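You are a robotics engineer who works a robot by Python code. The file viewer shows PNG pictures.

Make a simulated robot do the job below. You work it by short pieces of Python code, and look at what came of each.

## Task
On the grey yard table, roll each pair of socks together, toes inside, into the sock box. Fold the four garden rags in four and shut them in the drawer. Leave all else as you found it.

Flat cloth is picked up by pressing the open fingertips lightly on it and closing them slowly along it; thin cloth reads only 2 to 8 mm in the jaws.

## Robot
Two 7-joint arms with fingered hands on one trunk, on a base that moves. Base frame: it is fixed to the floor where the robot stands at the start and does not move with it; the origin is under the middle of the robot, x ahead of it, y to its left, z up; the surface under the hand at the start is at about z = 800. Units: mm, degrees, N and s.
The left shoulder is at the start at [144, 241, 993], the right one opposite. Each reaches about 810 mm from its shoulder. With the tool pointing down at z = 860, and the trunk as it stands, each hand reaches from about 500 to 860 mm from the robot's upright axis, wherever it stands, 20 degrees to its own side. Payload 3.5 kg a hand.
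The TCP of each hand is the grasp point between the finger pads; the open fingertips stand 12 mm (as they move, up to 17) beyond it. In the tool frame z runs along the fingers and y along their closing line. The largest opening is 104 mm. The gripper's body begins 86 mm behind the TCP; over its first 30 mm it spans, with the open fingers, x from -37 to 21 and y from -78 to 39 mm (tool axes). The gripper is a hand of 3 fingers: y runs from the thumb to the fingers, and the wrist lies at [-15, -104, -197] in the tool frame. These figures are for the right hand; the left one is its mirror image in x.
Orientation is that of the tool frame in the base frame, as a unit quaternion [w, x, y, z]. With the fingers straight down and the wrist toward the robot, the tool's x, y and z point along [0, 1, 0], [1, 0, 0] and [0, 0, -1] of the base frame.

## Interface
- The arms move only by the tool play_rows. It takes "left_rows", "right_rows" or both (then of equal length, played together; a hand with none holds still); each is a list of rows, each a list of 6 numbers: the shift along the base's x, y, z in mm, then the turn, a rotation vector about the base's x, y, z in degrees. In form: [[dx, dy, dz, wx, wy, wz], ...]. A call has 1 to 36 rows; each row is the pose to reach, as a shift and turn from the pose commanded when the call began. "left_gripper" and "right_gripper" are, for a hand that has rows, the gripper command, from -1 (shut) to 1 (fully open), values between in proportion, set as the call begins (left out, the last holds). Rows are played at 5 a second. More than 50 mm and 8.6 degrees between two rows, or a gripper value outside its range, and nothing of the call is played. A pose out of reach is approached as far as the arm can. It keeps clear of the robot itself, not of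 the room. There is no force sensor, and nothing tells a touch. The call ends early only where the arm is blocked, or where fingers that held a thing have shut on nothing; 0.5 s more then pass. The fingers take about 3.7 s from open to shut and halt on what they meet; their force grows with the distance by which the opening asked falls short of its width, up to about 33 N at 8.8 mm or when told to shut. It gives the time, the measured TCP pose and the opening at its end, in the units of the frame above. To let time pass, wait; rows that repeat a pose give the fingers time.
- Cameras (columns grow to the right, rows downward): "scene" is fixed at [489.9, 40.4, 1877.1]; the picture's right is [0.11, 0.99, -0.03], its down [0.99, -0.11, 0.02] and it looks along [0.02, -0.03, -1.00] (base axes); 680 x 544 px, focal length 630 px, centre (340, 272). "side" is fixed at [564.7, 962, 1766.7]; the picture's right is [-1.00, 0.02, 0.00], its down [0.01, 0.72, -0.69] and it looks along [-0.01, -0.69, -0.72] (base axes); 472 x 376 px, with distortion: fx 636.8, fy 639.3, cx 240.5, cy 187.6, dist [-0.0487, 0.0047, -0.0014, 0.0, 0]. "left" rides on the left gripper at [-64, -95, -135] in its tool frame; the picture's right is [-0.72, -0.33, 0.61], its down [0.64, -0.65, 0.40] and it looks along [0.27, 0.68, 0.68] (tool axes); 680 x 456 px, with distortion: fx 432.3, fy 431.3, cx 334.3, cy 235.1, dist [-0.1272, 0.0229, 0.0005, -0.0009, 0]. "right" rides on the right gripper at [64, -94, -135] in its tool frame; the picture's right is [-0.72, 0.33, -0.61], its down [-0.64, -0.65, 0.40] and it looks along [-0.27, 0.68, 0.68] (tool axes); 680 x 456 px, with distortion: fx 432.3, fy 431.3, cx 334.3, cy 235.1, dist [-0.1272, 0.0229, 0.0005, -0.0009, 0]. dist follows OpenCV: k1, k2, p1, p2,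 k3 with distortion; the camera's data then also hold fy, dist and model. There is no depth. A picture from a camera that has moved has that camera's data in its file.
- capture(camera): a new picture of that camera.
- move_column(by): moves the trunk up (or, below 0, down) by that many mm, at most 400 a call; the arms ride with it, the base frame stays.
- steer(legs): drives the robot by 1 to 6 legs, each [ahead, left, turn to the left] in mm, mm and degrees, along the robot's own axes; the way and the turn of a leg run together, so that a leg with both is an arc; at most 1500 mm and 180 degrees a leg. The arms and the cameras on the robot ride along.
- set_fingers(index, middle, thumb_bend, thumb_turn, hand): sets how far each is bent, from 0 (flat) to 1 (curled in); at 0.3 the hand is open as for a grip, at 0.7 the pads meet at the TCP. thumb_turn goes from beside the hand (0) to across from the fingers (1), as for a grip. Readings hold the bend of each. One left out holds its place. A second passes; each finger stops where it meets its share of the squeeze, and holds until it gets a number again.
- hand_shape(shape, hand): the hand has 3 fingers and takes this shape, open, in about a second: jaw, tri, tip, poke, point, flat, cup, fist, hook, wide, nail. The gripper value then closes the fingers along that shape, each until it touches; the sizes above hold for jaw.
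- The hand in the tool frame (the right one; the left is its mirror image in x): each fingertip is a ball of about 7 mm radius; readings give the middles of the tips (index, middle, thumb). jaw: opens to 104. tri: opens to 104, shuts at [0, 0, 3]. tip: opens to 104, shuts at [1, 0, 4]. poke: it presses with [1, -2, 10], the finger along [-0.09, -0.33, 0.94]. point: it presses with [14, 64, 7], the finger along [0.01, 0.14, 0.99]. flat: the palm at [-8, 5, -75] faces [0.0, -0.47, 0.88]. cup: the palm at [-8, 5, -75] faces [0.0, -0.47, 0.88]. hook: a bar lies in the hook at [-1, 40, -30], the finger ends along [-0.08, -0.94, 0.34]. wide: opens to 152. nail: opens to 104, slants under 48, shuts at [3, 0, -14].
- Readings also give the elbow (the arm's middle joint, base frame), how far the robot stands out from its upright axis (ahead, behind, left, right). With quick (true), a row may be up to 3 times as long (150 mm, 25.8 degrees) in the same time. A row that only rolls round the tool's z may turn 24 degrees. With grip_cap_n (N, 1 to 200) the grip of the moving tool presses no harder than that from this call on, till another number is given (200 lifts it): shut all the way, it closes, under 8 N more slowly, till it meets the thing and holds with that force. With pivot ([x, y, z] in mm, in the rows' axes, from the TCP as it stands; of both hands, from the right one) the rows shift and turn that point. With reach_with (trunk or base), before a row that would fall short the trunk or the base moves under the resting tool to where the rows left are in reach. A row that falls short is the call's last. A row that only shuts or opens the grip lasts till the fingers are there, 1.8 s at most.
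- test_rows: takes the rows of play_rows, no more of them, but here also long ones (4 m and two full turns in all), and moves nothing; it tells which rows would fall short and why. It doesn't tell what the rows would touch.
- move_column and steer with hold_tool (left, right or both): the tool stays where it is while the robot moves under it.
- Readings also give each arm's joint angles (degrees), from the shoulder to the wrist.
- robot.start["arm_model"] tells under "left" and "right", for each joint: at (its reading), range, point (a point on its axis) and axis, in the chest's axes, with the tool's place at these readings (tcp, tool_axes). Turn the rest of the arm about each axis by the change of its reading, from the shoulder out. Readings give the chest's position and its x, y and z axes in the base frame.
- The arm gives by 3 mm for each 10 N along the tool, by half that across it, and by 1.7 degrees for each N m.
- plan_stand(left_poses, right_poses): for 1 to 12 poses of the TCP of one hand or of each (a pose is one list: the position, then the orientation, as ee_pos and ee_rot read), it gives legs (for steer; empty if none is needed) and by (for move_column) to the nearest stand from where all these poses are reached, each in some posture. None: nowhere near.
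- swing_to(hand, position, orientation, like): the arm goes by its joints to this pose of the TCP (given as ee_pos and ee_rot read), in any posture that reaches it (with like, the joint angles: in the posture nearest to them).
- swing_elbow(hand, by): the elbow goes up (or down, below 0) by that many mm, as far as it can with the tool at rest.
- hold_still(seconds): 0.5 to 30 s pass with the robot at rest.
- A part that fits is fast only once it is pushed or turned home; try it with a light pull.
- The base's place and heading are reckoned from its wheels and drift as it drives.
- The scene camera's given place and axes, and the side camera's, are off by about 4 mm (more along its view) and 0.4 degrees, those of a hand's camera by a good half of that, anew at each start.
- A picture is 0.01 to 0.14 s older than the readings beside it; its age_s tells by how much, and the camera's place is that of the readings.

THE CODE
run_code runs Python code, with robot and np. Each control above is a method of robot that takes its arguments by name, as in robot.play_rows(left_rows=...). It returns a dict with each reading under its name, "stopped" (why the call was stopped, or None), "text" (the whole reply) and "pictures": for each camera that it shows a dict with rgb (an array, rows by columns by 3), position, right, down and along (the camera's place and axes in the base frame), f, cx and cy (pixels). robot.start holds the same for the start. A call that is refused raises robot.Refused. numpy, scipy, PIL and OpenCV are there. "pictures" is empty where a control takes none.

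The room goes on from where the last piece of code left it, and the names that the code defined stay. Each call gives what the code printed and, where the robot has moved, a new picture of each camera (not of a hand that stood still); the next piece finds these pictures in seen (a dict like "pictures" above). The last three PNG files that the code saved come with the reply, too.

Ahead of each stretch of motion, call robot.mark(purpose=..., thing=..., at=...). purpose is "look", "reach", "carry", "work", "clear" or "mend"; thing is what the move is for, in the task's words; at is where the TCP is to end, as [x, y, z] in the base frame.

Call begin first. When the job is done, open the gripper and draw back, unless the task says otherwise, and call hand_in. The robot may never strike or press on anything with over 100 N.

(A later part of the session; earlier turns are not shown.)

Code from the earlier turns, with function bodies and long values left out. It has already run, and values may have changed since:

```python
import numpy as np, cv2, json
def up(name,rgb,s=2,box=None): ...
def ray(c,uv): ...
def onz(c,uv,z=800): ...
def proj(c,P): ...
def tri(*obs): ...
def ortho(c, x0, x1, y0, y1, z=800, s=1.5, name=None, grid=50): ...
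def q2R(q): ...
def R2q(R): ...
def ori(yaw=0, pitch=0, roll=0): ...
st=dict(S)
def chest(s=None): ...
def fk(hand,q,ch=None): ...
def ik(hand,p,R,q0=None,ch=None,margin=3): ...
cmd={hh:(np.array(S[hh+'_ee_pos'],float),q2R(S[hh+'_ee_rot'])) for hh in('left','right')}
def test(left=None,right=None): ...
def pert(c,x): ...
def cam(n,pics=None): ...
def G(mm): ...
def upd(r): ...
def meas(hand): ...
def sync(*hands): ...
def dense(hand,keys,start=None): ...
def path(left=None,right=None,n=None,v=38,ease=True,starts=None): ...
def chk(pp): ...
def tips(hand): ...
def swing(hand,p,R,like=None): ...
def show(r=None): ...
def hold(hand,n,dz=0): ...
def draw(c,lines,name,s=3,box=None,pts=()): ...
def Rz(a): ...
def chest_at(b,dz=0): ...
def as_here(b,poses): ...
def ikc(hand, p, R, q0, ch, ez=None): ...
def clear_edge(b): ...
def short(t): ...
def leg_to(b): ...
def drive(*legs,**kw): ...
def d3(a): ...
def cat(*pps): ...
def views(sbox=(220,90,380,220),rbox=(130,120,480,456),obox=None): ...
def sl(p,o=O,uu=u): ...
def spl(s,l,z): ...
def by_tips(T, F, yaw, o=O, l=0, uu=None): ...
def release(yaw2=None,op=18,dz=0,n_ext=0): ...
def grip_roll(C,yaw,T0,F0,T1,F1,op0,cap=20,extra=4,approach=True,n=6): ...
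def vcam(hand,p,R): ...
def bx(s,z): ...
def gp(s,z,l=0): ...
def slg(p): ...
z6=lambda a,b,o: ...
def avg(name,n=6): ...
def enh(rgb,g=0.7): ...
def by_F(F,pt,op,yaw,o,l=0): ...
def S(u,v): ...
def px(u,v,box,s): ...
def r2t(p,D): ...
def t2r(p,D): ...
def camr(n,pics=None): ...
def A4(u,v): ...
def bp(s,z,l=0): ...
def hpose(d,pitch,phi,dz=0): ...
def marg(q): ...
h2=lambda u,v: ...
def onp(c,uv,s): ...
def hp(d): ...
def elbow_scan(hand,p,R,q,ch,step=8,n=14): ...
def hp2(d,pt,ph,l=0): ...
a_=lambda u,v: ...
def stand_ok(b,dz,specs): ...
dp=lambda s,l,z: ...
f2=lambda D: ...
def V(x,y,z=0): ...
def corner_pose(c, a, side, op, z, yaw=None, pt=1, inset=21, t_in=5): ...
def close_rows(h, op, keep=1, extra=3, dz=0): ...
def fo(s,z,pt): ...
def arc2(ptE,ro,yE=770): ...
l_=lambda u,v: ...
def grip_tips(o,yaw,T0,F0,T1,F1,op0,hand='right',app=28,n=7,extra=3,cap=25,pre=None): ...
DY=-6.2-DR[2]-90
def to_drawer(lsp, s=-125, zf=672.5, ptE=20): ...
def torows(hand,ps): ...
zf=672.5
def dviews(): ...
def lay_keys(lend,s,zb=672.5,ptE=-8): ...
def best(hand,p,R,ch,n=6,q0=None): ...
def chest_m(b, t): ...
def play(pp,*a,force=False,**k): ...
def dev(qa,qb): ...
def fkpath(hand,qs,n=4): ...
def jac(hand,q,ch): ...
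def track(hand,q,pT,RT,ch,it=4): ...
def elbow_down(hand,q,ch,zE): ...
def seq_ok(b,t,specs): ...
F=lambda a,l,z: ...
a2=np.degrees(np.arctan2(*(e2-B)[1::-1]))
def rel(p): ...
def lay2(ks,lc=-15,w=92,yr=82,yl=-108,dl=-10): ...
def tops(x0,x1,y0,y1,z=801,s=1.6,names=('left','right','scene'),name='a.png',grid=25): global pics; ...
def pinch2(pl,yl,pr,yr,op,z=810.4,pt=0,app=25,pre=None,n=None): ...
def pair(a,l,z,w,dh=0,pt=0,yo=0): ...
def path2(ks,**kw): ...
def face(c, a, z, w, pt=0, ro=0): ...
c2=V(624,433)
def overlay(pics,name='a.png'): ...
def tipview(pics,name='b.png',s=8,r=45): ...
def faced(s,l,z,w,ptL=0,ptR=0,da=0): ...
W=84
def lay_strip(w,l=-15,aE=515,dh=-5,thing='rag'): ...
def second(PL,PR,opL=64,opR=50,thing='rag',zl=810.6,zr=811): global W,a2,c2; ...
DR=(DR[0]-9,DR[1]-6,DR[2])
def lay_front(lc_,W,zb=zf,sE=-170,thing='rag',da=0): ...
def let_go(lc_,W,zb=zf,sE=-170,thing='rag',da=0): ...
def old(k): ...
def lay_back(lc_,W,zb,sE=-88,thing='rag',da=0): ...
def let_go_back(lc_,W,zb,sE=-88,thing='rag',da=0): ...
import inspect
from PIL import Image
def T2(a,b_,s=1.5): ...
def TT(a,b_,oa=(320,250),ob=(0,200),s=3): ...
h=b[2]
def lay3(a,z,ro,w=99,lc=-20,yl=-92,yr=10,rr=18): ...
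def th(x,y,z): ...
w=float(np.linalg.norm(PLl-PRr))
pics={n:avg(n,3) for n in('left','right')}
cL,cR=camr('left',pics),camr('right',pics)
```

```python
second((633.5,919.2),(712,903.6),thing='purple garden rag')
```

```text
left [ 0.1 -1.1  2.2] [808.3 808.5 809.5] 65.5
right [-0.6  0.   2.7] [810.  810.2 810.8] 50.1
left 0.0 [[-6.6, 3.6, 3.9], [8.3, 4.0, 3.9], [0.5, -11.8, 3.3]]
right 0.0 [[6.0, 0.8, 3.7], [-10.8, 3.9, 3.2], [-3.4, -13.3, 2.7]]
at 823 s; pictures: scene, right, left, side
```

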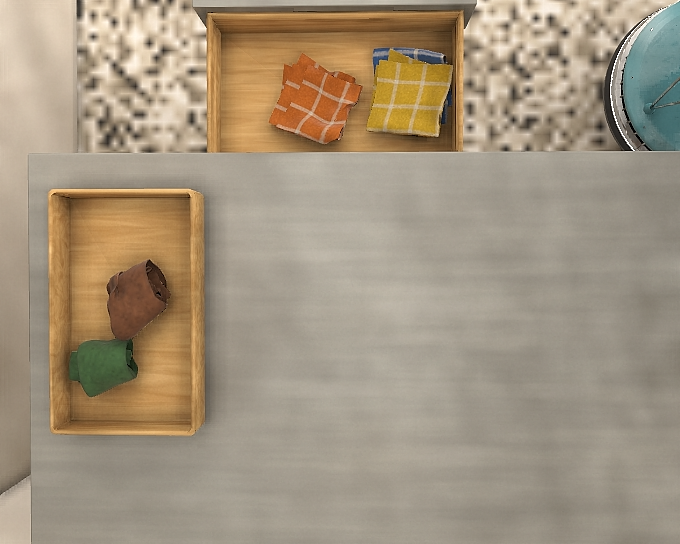

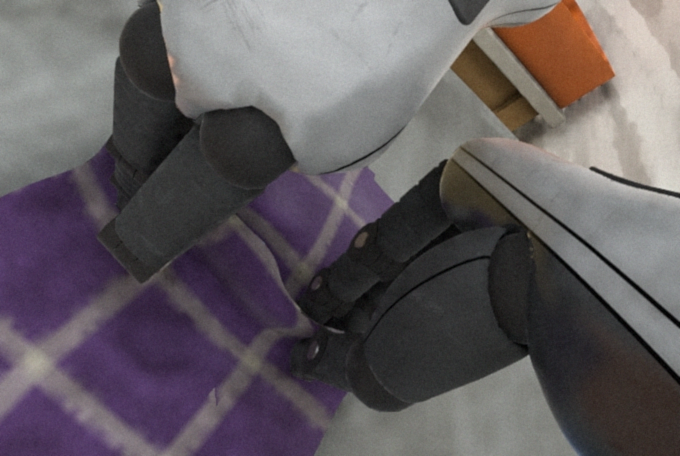

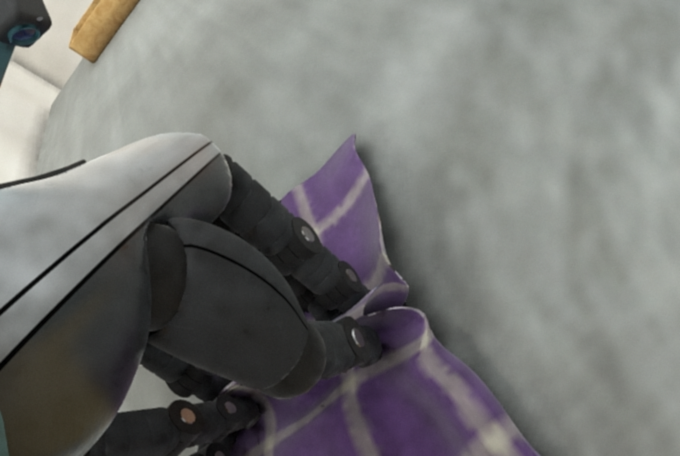

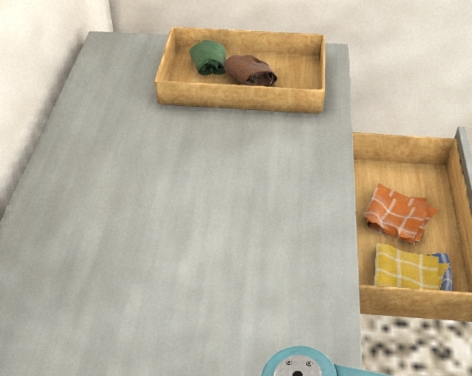

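```python
robot.mark(purpose='work',thing='purple garden rag',at=[float(x) for x in F(520,-10,955)])
r=play(path2([face(c2,a2,870,W),face(F(520,-10,0),h-10,955,W)],v=25),quiet=True)
for k in('left','right'): print(k,st[k+'_opening'],np.round(st[k+'_fingertips'],1).tolist(),st[k+'_joint angles'])
pics={n:avg(n,3) for n in('left','right')}
up('a.png',enh(pics['left']['rgb']),1.5);up('b.png',enh(pics['right']['rgb']),1.5)
```

```text
left 0.0 [[-6.6, 3.6, 3.9], [8.3, 4.0, 3.9], [0.5, -11.8, 3.3]] [107.8, 25.5, -85.8, 93.7, 115.1, -64.5, -35.1]
right 0.0 [[6.0, 0.8, 3.7], [-10.8, 3.9, 3.2], [-2.7, -12.4, 3.4]] [104.9, 25.3, -82.3, 84.2, 104.5, -63.9, -22.9]
at 828 s; pictures: scene, right, left, side, a.png, b.png
```

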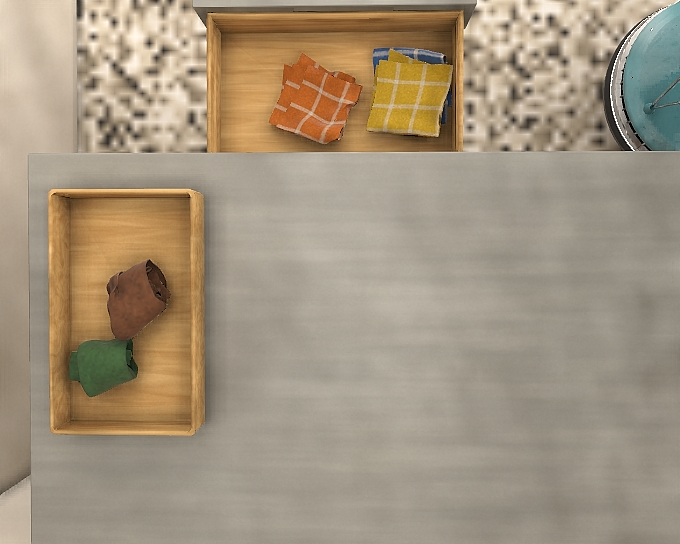

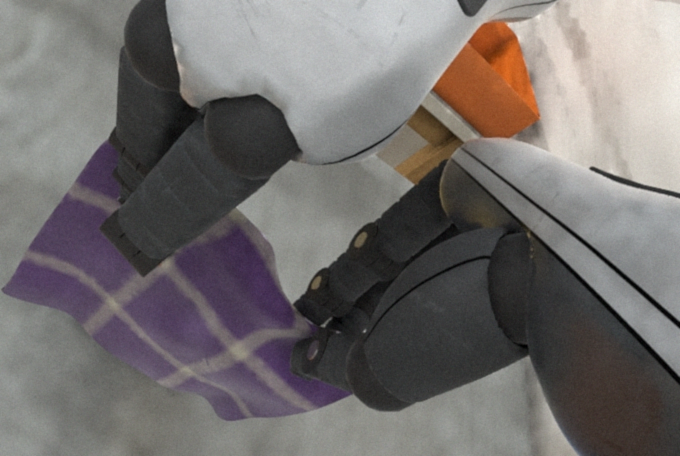

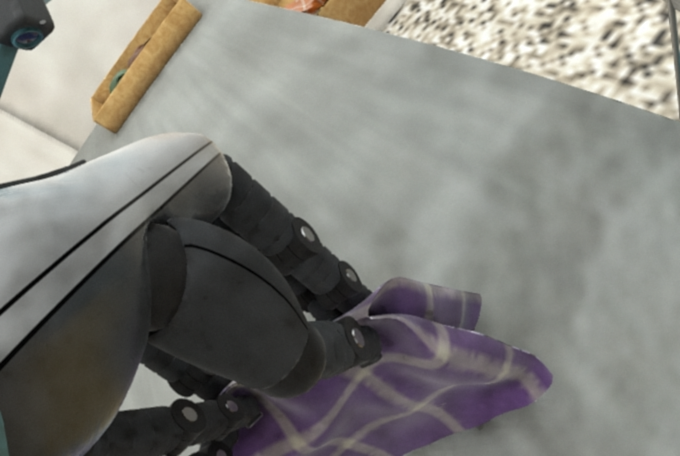

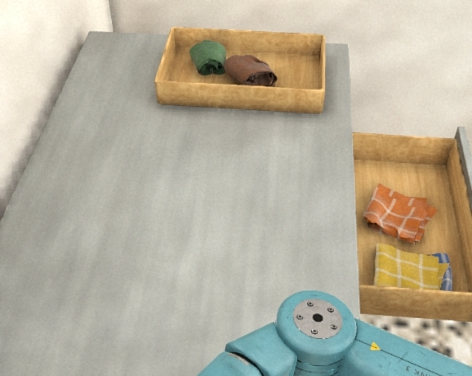

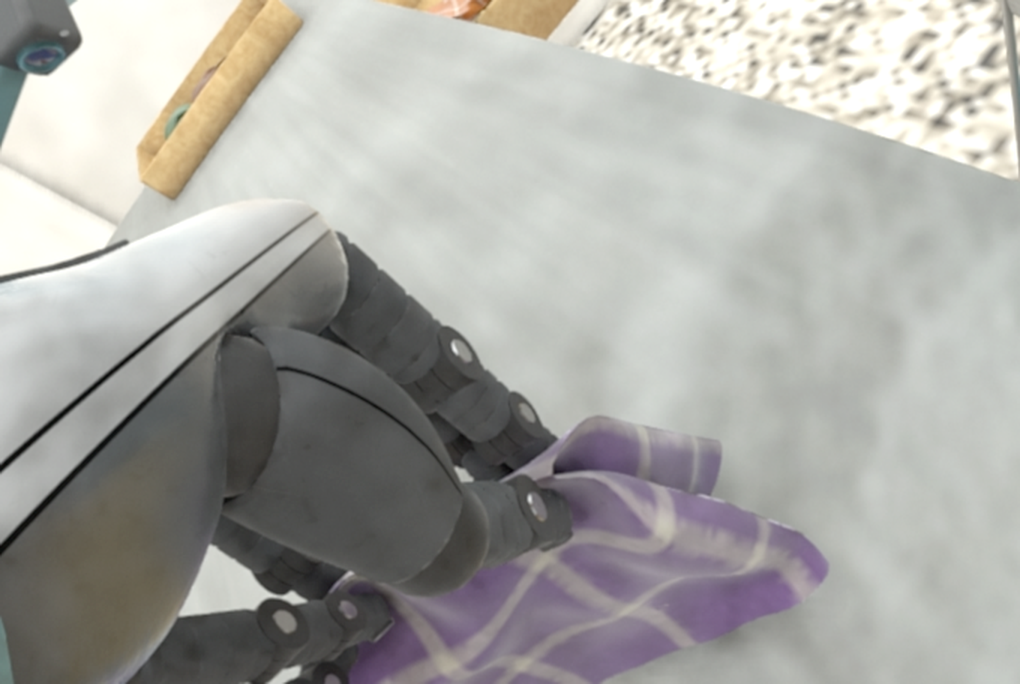

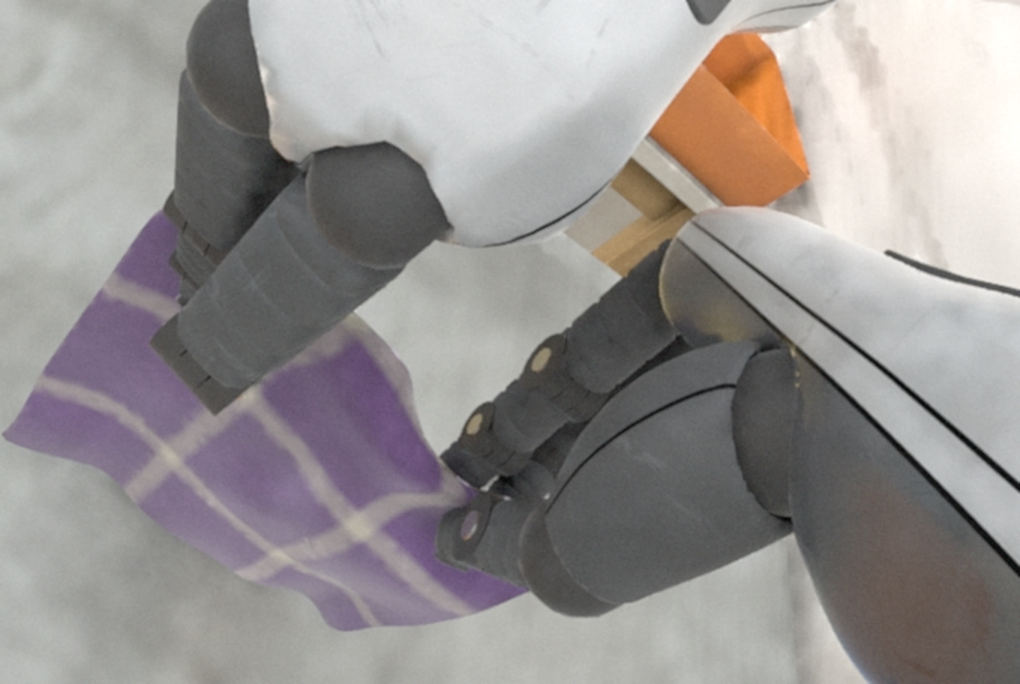

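```python
ps={n:avg(n,10) for n in('scene','side')}
up('a.png',enh(ps['scene']['rgb'],0.9),5,(255,35,465,155));up('b.png',enh(ps['side']['rgb'],0.9),7,(345,170,465,300))
```

```text
at 828 s; pictures: a.png, b.png
```

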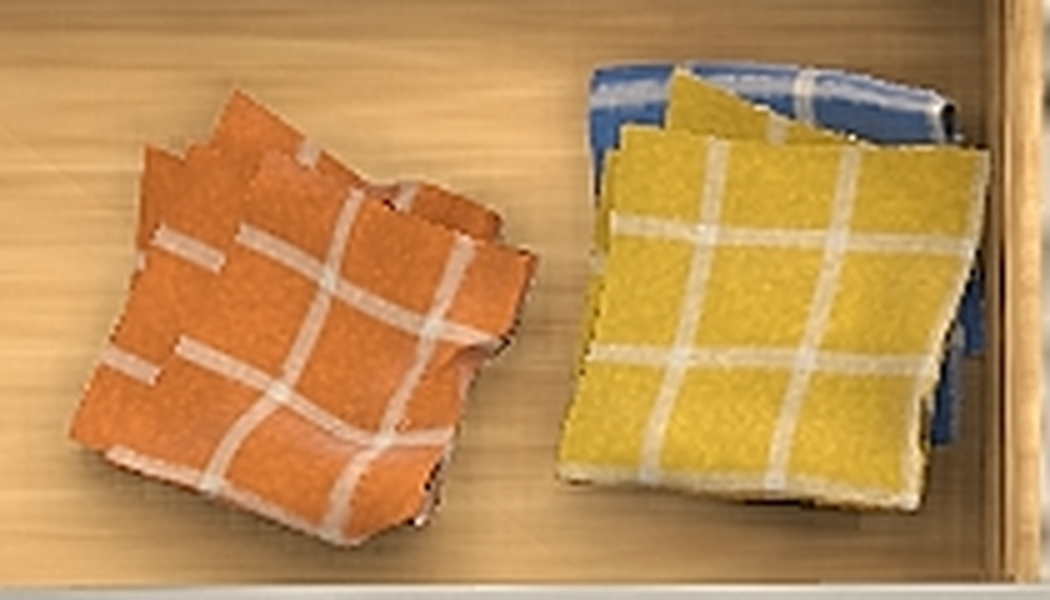

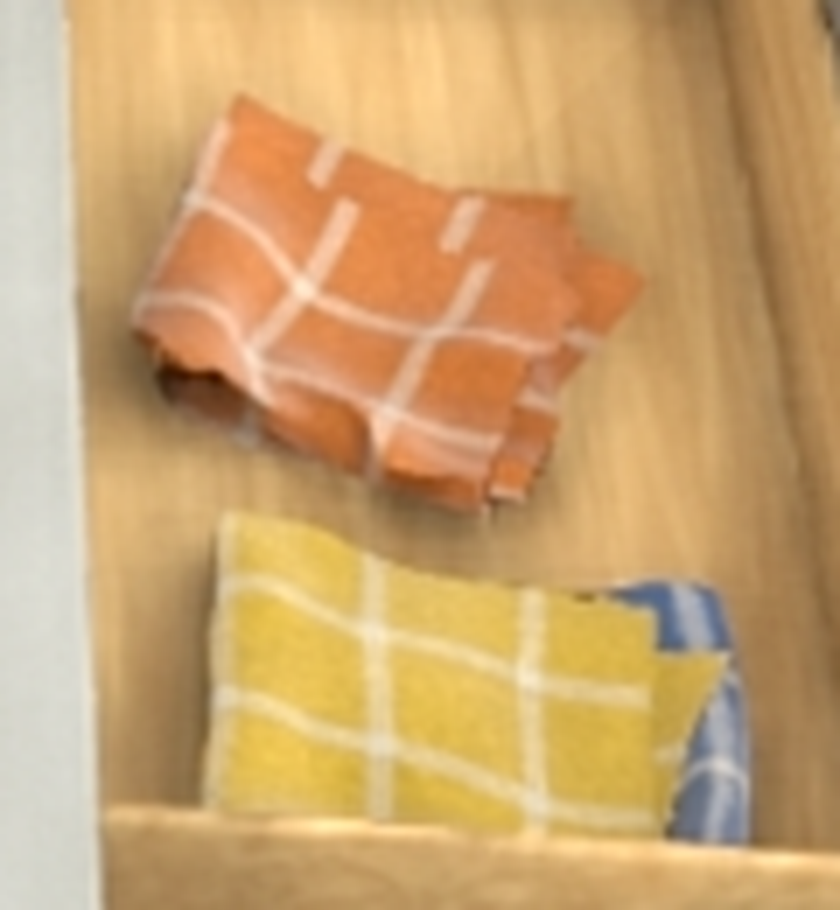

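```python
sc=camr('scene',ps);sd=camr('side',ps)
def dsl(P):
    o=dp(0,0,0);es=dp(1,0,0)-o;el=dp(0,1,0)-o;return np.round([(P-o)@es,(P-o)@el,P[2]-zf],1)
def SS(a,b_):
    P,e=tri((sc,((a[0]+.5)/5-.5+255,(a[1]+.5)/5-.5+35)),(sd,((b_[0]+.5)/7-.5+345,(b_[1]+.5)/7-.5+170)));return dsl(P).tolist(),e[0]
for nm,a,b_ in[('y ff',(707,235),(530,680)),('y fn',(840,240),(535,805)),('y mf',(682,357),(375,635)),('y mn',(808,360),(380,747)),('y foldf',(650,478),(225,590)),('y foldn',(778,487),(222,700)),('y A',(625,128),(655,607)),('y C',(680,70),(728,653)),('y foldcorner',(560,478),(228,513)),('blue',(595,70),(705,585)),
 ('o A',(270,150),(578,295)),('o B',(147,147),(570,197)),('o D',(235,92),(643,280)),('o x1',(330,277),(438,335)),('o x2',(435,328),(388,415)),('o x3',(282,392),(303,292)),('o x4',(382,440),(255,358)),('o foldfar',(70,437),(238,95)),('o foldnear',(345,543),(140,315)),('o nf',(537,257),(485,510))]:
    print(nm,SS(a,b_))
```

```text
y ff ([-150.9, 112.2, 8.5], 0.4)
y fn ([-147.1, 161.5, 12.6], 0.1)
y mf ([-104.0, 102.6, 13.0], 0.2)
y mn ([-101.1, 149.1, 18.8], 0.1)
y foldf ([-58.7, 90.5, 14.6], 0.3)
y foldn ([-54.1, 137.8, 21.2], 0.6)
y A ([-191.4, 81.3, 9.4], 1.0)
y C ([-210.4, 101.6, 15.0], 0.4)
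y foldcorner ([-60.9, 56.9, 10.8], 1.5)
blue ([-210.8, 70.0, 8.6], 1.5)
o A ([-184.8, -52.7, 3.5], 0.3)
o B ([-187.5, -99.8, 0.9], 0.0)
o D ([-208.7, -66.4, -1.9], 0.1)
o x1 ([-136.7, -30.0, 4.4], 0.3)
o x2 ([-116.3, 9.8, 8.7], 0.1)
o x3 ([-94.5, -48.6, 0.4], 0.1)
o x4 ([-74.6, -10.2, 9.1], 0.3)
o foldfar ([-76.0, -128.1, 10.5], 0.0)
o foldnear ([-37.0, -24.1, 10.3], 1.4)
o nf ([-142.6, 48.2, 10.7], 0.5)
at 828 s; pictures: none, as the robot has not moved
```

```python
def legs_via(*bs):
    b0=list(st['robot x, y, heading']);out=[]
    for b1 in bs:
        th_=b1[2]-b0[2]
        d=Rz(-b0[2]-th_/2)[:2,:2]@(np.array(b1[:2],float)-b0[:2])/np.sinc(np.radians(th_/2)/np.pi)
        out.append([float(d[0]),float(d[1]),float(th_)]);b0=list(b1)
    return out
lg_=legs_via((72,850,-38),(70,690,-76));print(np.round(lg_,1))
robot.mark(purpose='carry',thing='purple garden rag',at=[float(x) for x in dp(-120,124,955)])
r=drive(*lg_)
b=st['robot x, y, heading'];h=b[2]
pics={n:avg(n,3) for n in('left','right','scene','side')}
overlay(pics,'o1.png');im=Image.open('o1.png');im.crop((0,0,1020,684)).save('a.png');im.crop((1020,0,2040,684)).save('b.png');tipview(pics,'c.png')
print(dsl(cmd['left'][0]),dsl(cmd['right'][0]))
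```

```text
[[  13.8 -147.7  -32.4]
 [ 135.6  -90.5  -38. ]]
t=831.4 stop=None base=[73.1, 688.3, -75.2] chest=[93.0, 609.4, 1100.8]
 left p=[189.4 223.8 955.5] err=[0. 0. 0.] aerr=0.0 open=0.0 q=[108, 25, -86, 94, 115, -65, -35] elb=[503.0, 403.0, 1122.0]
 right p=[195.6 146.4 954.3] err=[0. 0. 0.] aerr=0.0 open=0.0 q=[105, 25, -82, 84, 105, -64, -23] elb=[-163.0, 230.0, 1109.0]
side (np.int64(407), np.int64(139), np.int64(497), np.int64(229))
scene (np.int64(375), np.int64(-16), np.int64(465), np.int64(74))
[-157.6  169.5  283. ] [-145.5   92.8  281.8]
at 834 s; pictures: scene, right, left, side, a.png, b.png, c.png
```

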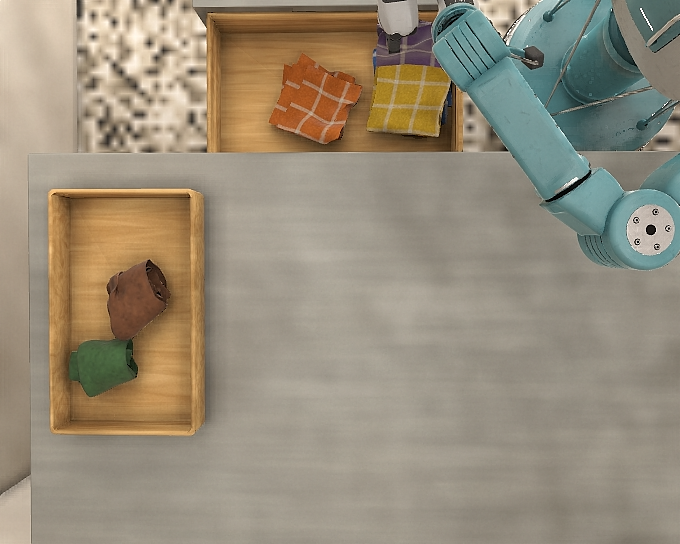

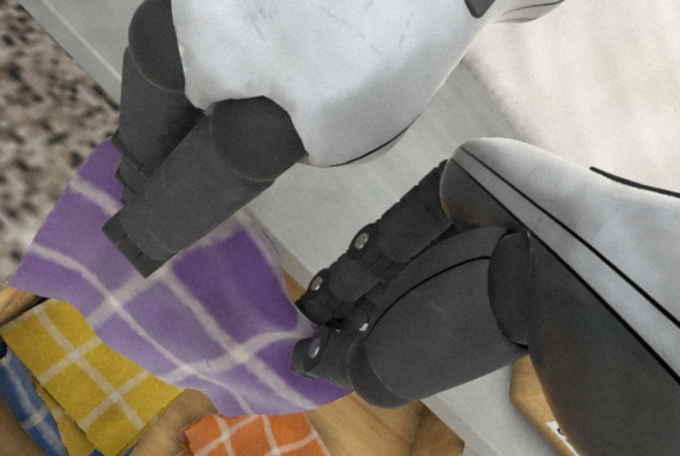

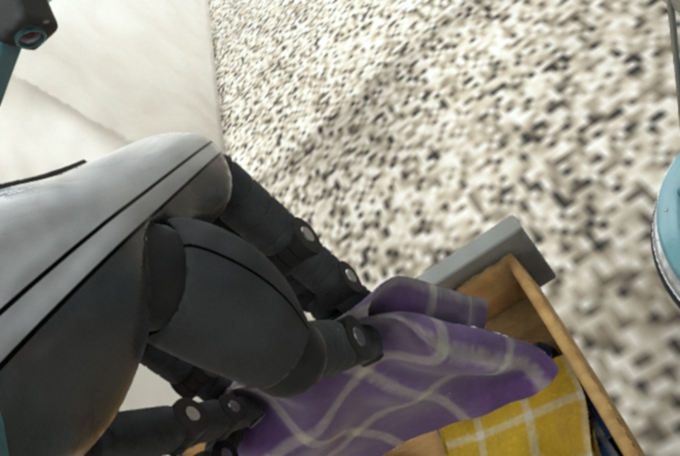

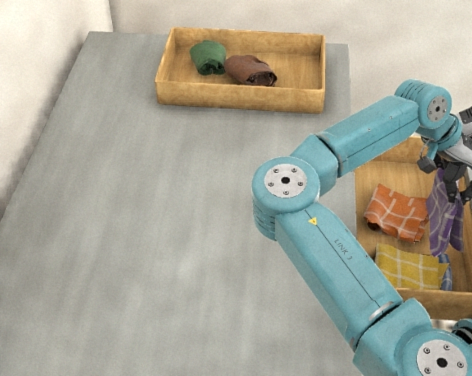

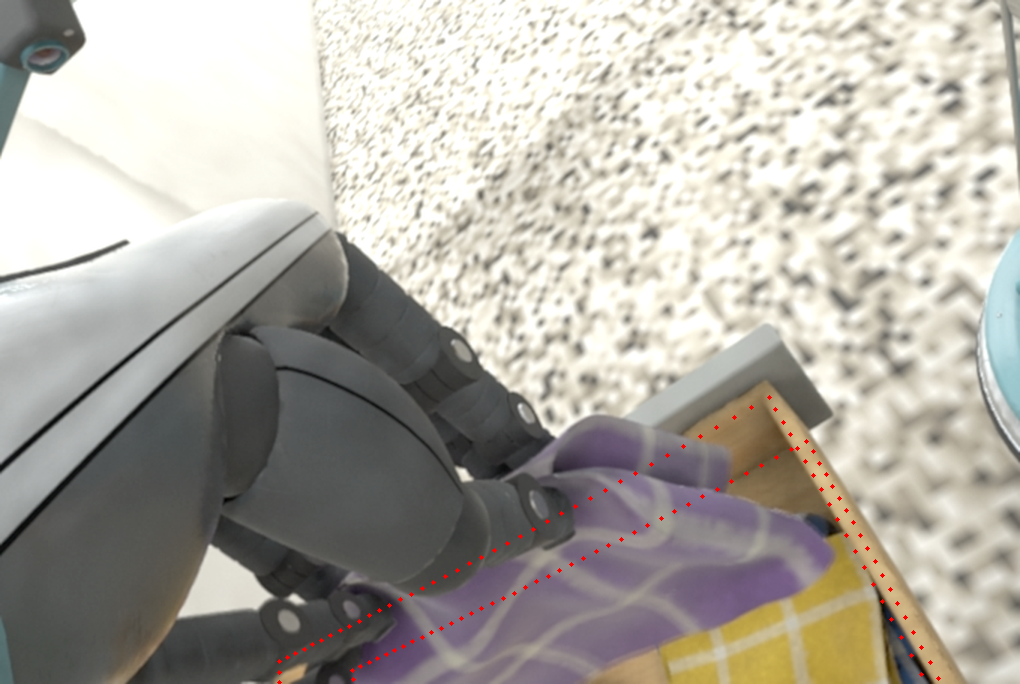

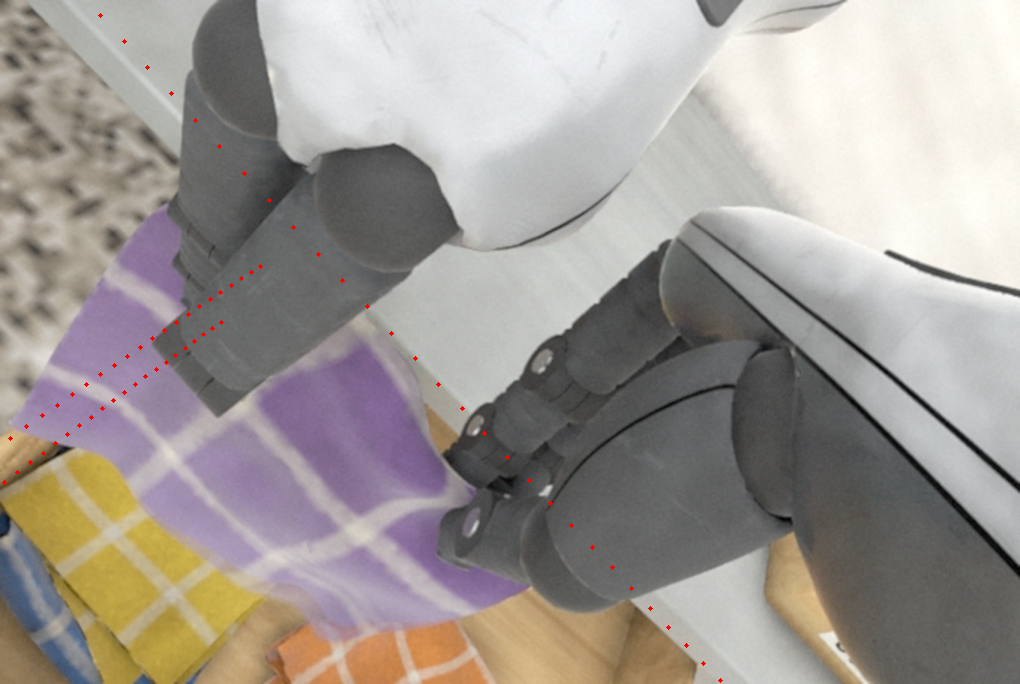

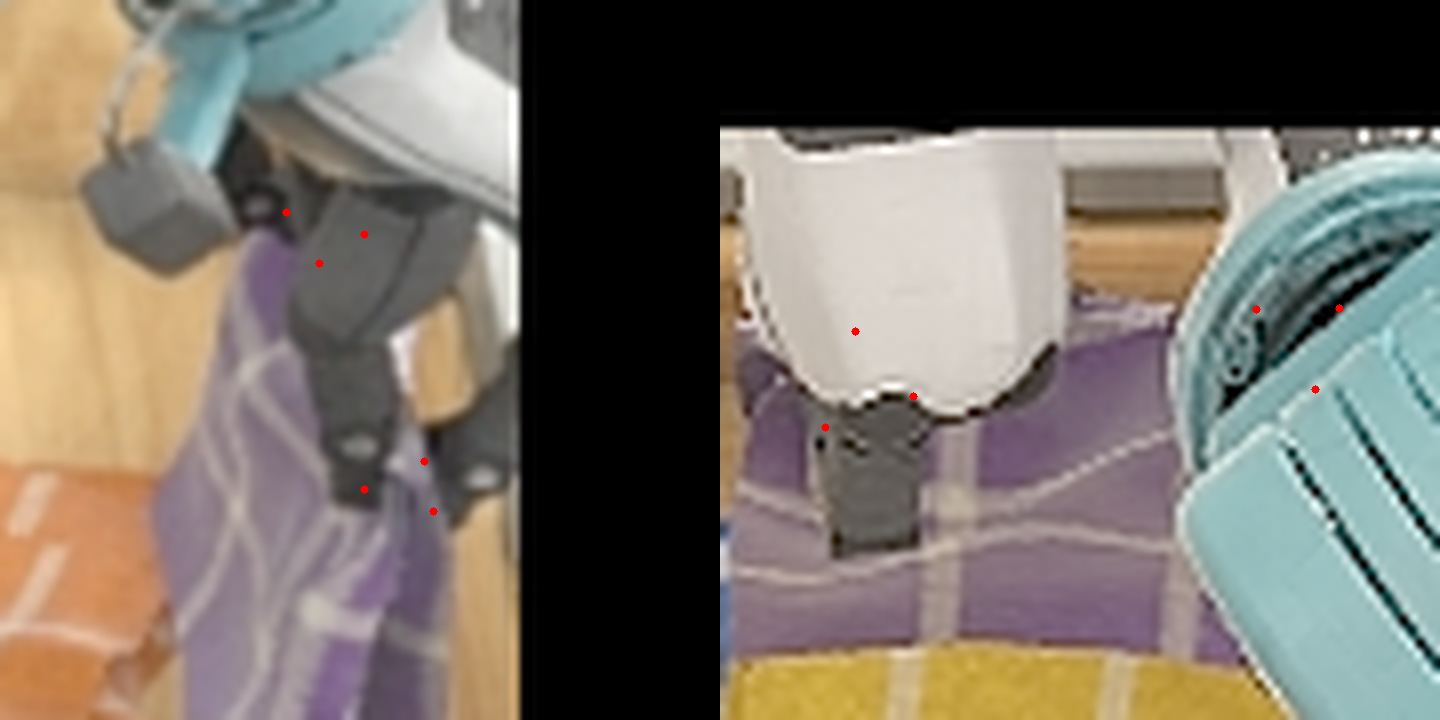

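```python
cL,cR=camr('left',pics),camr('right',pics)
f_=lambda c,uv,z:dsl(onz(c,((uv[0]+.5)/1.5-.5,(uv[1]+.5)/1.5-.5),z)).tolist()
print('rim corner',f_(cL,(762,388),752),'near rim inner',f_(cL,(936,680),752),f_(cL,(850,535),752))
print('table edge',f_(cR,(60,5),800),f_(cR,(160,112),800),f_(cR,(424,402),800),f_(cR,(697,662),800),f_(cR,(640,608),800))
print('yellow x (R cam)',f_(cR,(112,534),zf+18),f_(cR,(175,594),zf+14),' (L cam)',f_(cL,(793,610),zf+18),f_(cL,(715,640),zf+14))
print(tri((cL,(793/1.5,610/1.5)),(cR,(112/1.5,534/1.5))),dsl(tri((cL,(793/1.5,610/1.5)),(cR,(112/1.5,534/1.5)))[0]),dsl(tri((cL,(715/1.5,640/1.5)),(cR,(175/1.5,594/1.5)))[0]))
up('a.png',enh(pics['side']['rgb']),6,(380,130,472,290));up('b.png',enh(pics['right']['rgb']),5,(0,0,160,140))
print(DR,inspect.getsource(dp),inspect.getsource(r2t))
```

```text
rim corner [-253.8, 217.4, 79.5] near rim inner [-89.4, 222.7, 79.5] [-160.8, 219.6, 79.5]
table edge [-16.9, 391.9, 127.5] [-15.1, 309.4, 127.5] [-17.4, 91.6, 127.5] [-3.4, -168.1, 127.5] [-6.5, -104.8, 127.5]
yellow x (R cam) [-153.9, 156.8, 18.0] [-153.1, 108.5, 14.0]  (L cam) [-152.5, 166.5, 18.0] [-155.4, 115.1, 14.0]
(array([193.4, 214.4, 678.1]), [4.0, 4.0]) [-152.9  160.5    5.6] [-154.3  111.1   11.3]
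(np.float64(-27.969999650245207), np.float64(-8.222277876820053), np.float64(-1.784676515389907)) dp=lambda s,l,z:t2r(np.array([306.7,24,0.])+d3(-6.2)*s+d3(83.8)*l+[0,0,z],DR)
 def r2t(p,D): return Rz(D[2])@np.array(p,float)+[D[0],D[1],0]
at 834 s; pictures: a.png, b.png
```

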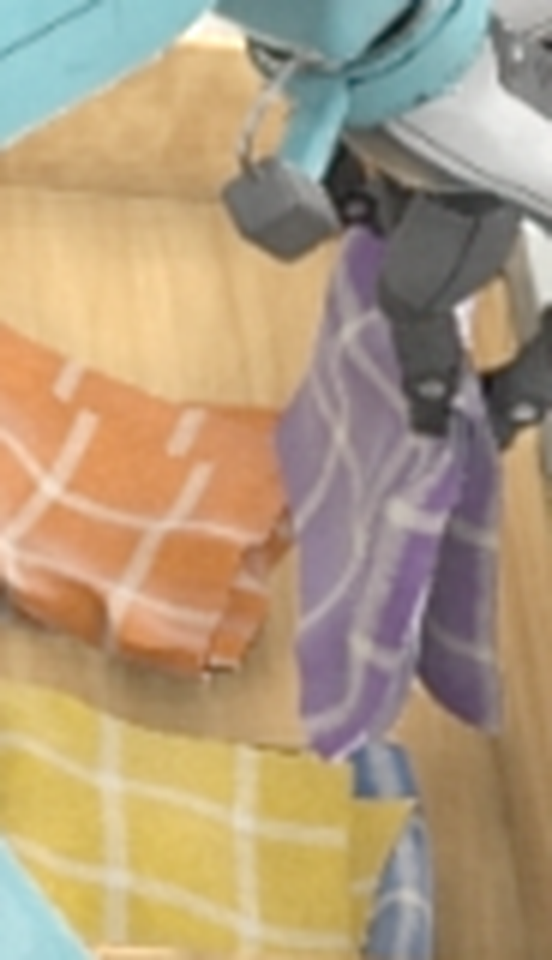

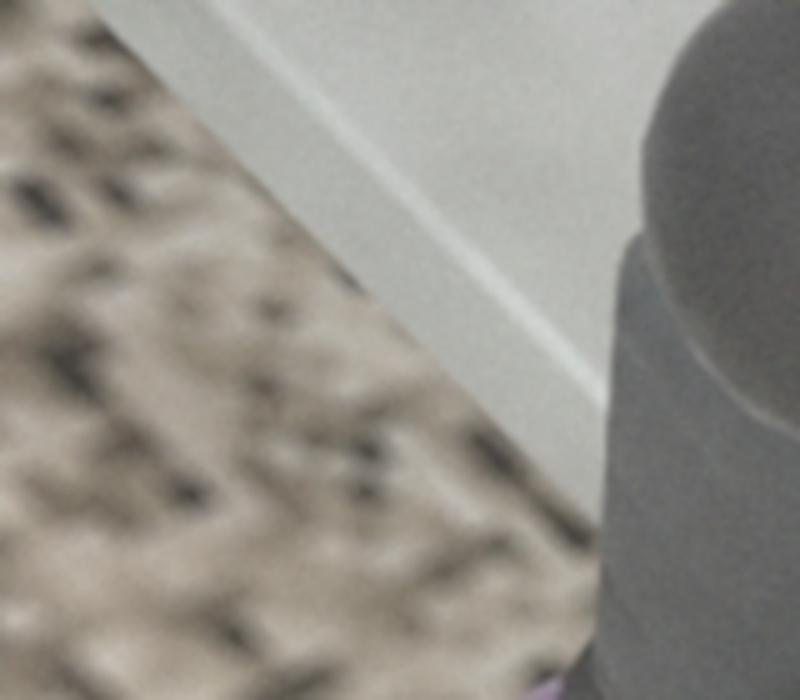

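```python
DR_old=DR
piv_true=np.array([306.7,24,0.])+d3(-6.2)*(-150)+d3(83.8)*160
piv_rec=dp(-155.5,160.5,0)
ang=DR[2]-2.2
t_=piv_true-Rz(ang)@piv_rec
DR=(float(t_[0]),float(t_[1]),float(ang));DY=DY+2.2
print(DR,DY)
print('rim corner',f_(cL,(762,388),752),f_(cL,(936,680),752),'edge',f_(cR,(60,5),800),f_(cR,(160,112),800))
lc_=123;zb=zf+16;sE=-172
ks=[faced(-70,lc_,905,W,0,0),faced(-50,lc_,zb+135,W,0,0),faced(-66,lc_,zb+98,W,2,0),faced(-112,lc_,zb+56,W,6,-2),faced(sE,lc_,zb+26,W,8,-6)]
print(chk(path2(ks,v=22)))
```

```text
(-30.417488528551985, -1.581342101231371, -3.984676515389907) -92.2153234846101
rim corner [-246.0, 220.6, 79.5] [-81.5, 219.6, 79.5] edge [-2.7, 386.0, 127.5] [-3.9, 303.4, 127.5]
True
at 834 s; pictures: scene, side
```

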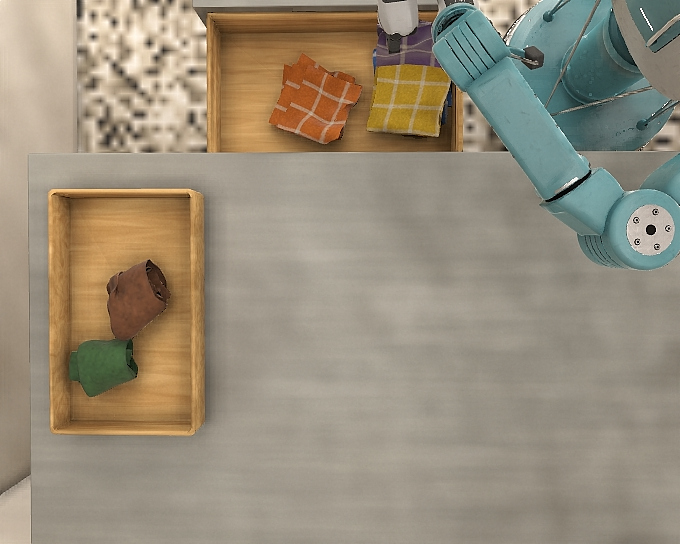

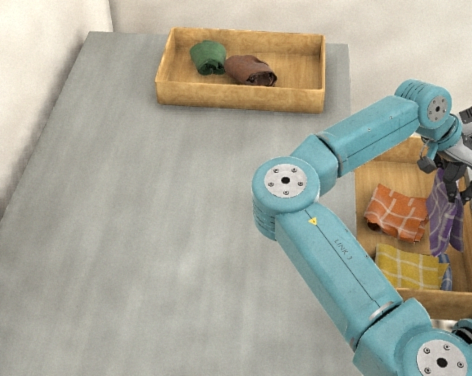

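```python
for uv in[(8,428),(95,455),(135,500),(250,590),(330,637),(470,615)]: print('front half',f_(cR,uv,835))
for uv in[(835,560),(800,595),(690,632),(600,675)]: print('table half',f_(cL,uv,838))
print('front half near corner',f_(cL,(730,447),835))
print(dsl(cmd['left'][0]),dsl(cmd['right'][0]))
sd=camr('side',pics)
print(dsl(tri((cL,(730/1.5,447/1.5)),(sd,(380+497/6,130+730/6)))[0]),dsl(tri((cL,(835/1.5,560/1.5)),(sd,(380+330/6,130+760/6)))[0]))
```

```text
front half [-181.0, 203.5, 162.5]
front half [-167.3, 177.1, 162.5]
front half [-169.4, 155.5, 162.5]
front half [-166.3, 101.8, 162.5]
front half [-160.2, 65.1, 162.5]
front half [-112.3, 15.1, 162.5]
table half [-125.3, 216.6, 165.5]
table half [-120.0, 199.5, 165.5]
table half [-125.7, 155.1, 165.5]
table half [-125.5, 111.9, 165.5]
front half near corner [-186.0, 202.3, 162.5]
[-151.8  169.1  283. ] [-142.6   92.   281.8]
[-182.1  204.1  177.5] [-127.9  218.2  176.3]
at 834 s; pictures: none, as the robot has not moved
```

```python
lc_=119;sE=-178
ks=[faced(-72,lc_,905,W,0,0),faced(-45,lc_,zb+138,W,0,0),faced(-53,lc_,zb+110,W,0,0),faced(-84,lc_,zb+95,W,2,0),faced(-128,lc_,zb+58,W,6,-2),faced(sE,lc_,zb+28,W,8,-6)]
robot.mark(purpose='carry',thing='purple garden rag',at=[float(x) for x in dp(sE,lc_,zb+28)])
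r=play(path2(ks,v=20))
dviews()
```

```text
t=838.3 stop=None base=[73.2, 688.3, -75.2] chest=[93.6, 610.0, 1100.7]
 left p=[163.4 214.6 718.2] err=[ 0.6 -0.1  1.7] aerr=0.2 open=0.0 q=[78, 18, -89, 74, 111, -52, -68] elb=[461.0, 407.0, 972.0]
 right p=[161.8 136.9 715.9] err=[ 2.1  2.2 -0.6] aerr=0.3 open=0.0 q=[85, 24, -95, 77, 90, -46, -26] elb=[-162.0, 244.0, 1004.0]
at 838 s; pictures: scene, right, left, side, a.png, b.png, c.png
```

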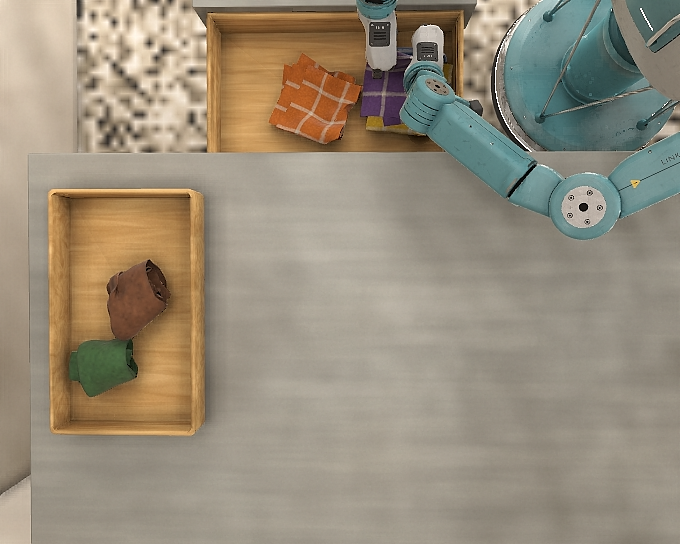

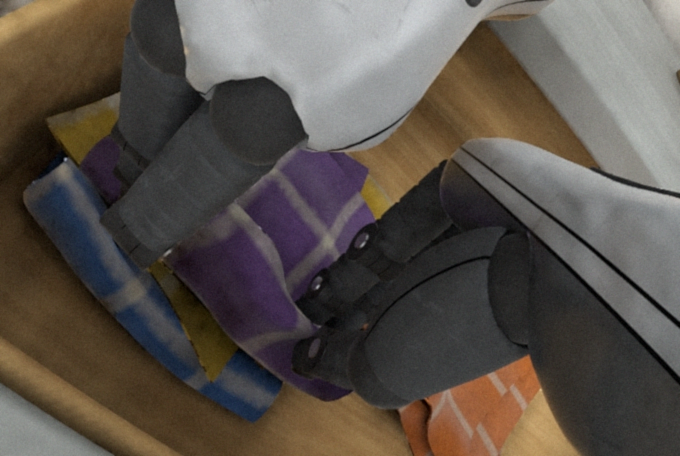

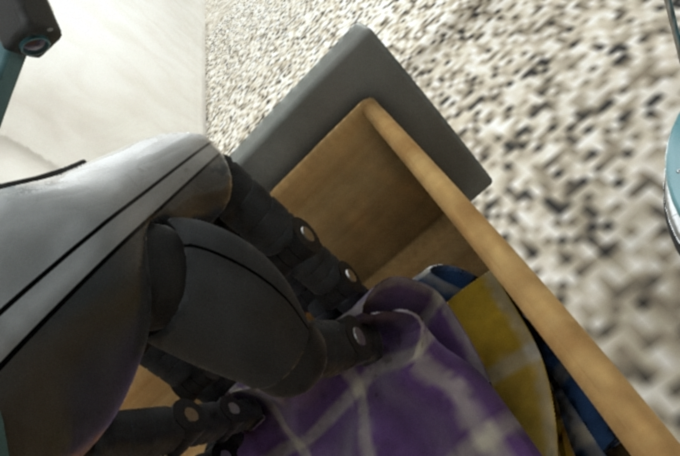

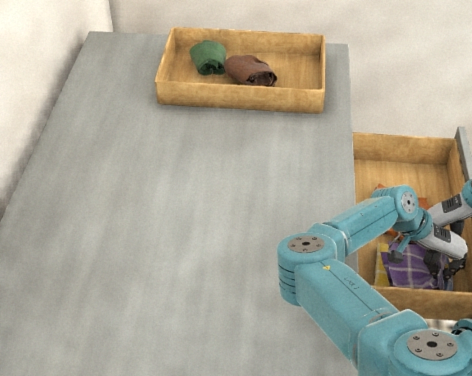

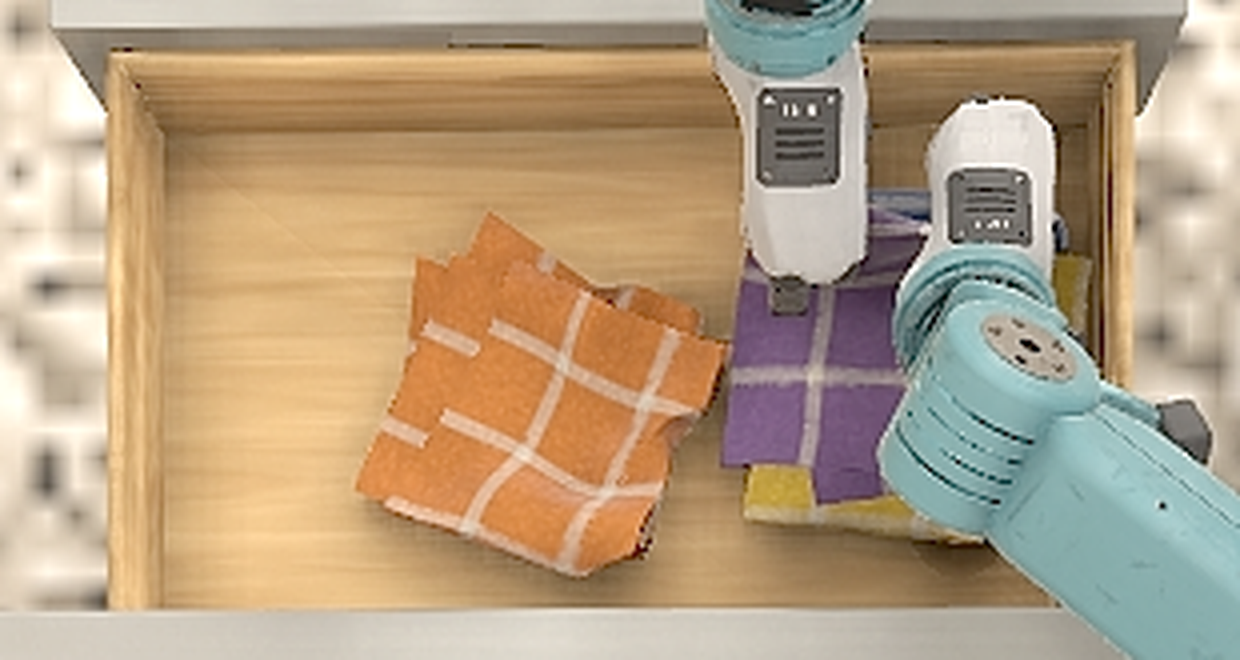

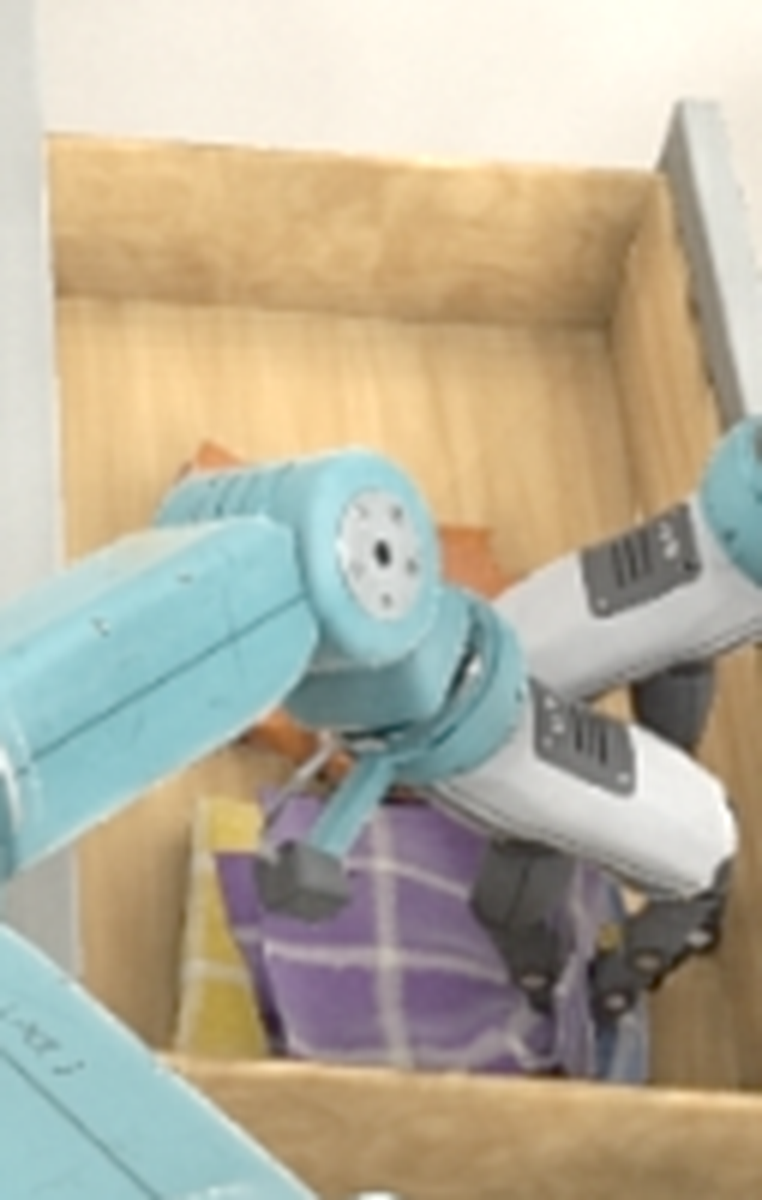

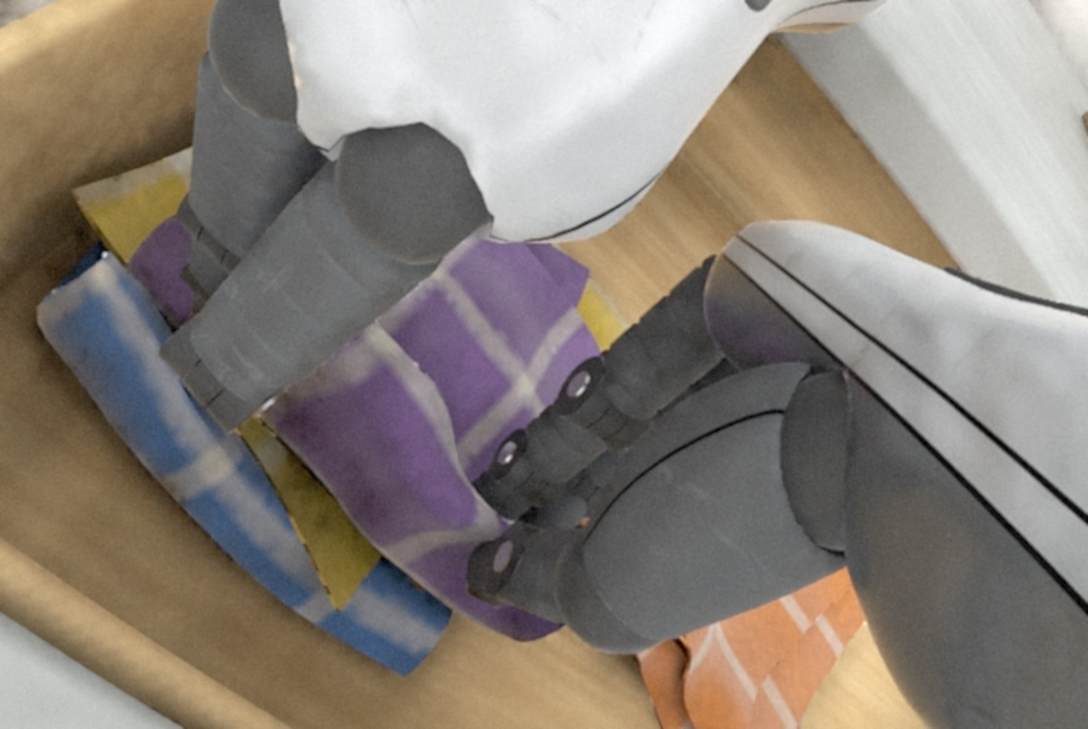

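```python
r=let_go(lc_,W,zb=zb+3,sE=sE,thing='purple garden rag')
dviews()
```

```text
t=842.1 stop=None base=[73.1, 688.3, -75.2] chest=[93.7, 610.1, 1101.3]
 left p=[338.9 215.9 925.2] err=[1.1 0.7 0.2] aerr=0.2 open=27.4 q=[113, 51, -97, 113, 87, -52, 15] elb=[594.0, 505.0, 1130.0]
 right p=[ 76.9 131.3 925.3] err=[1.1 0.8 0.3] aerr=0.2 open=25.8 q=[107, 49, -90, 108, 87, -56, 11] elb=[-283.0, 268.0, 1111.0]
at 842 s; pictures: scene, right, left, side, a.png, b.png, c.png
```

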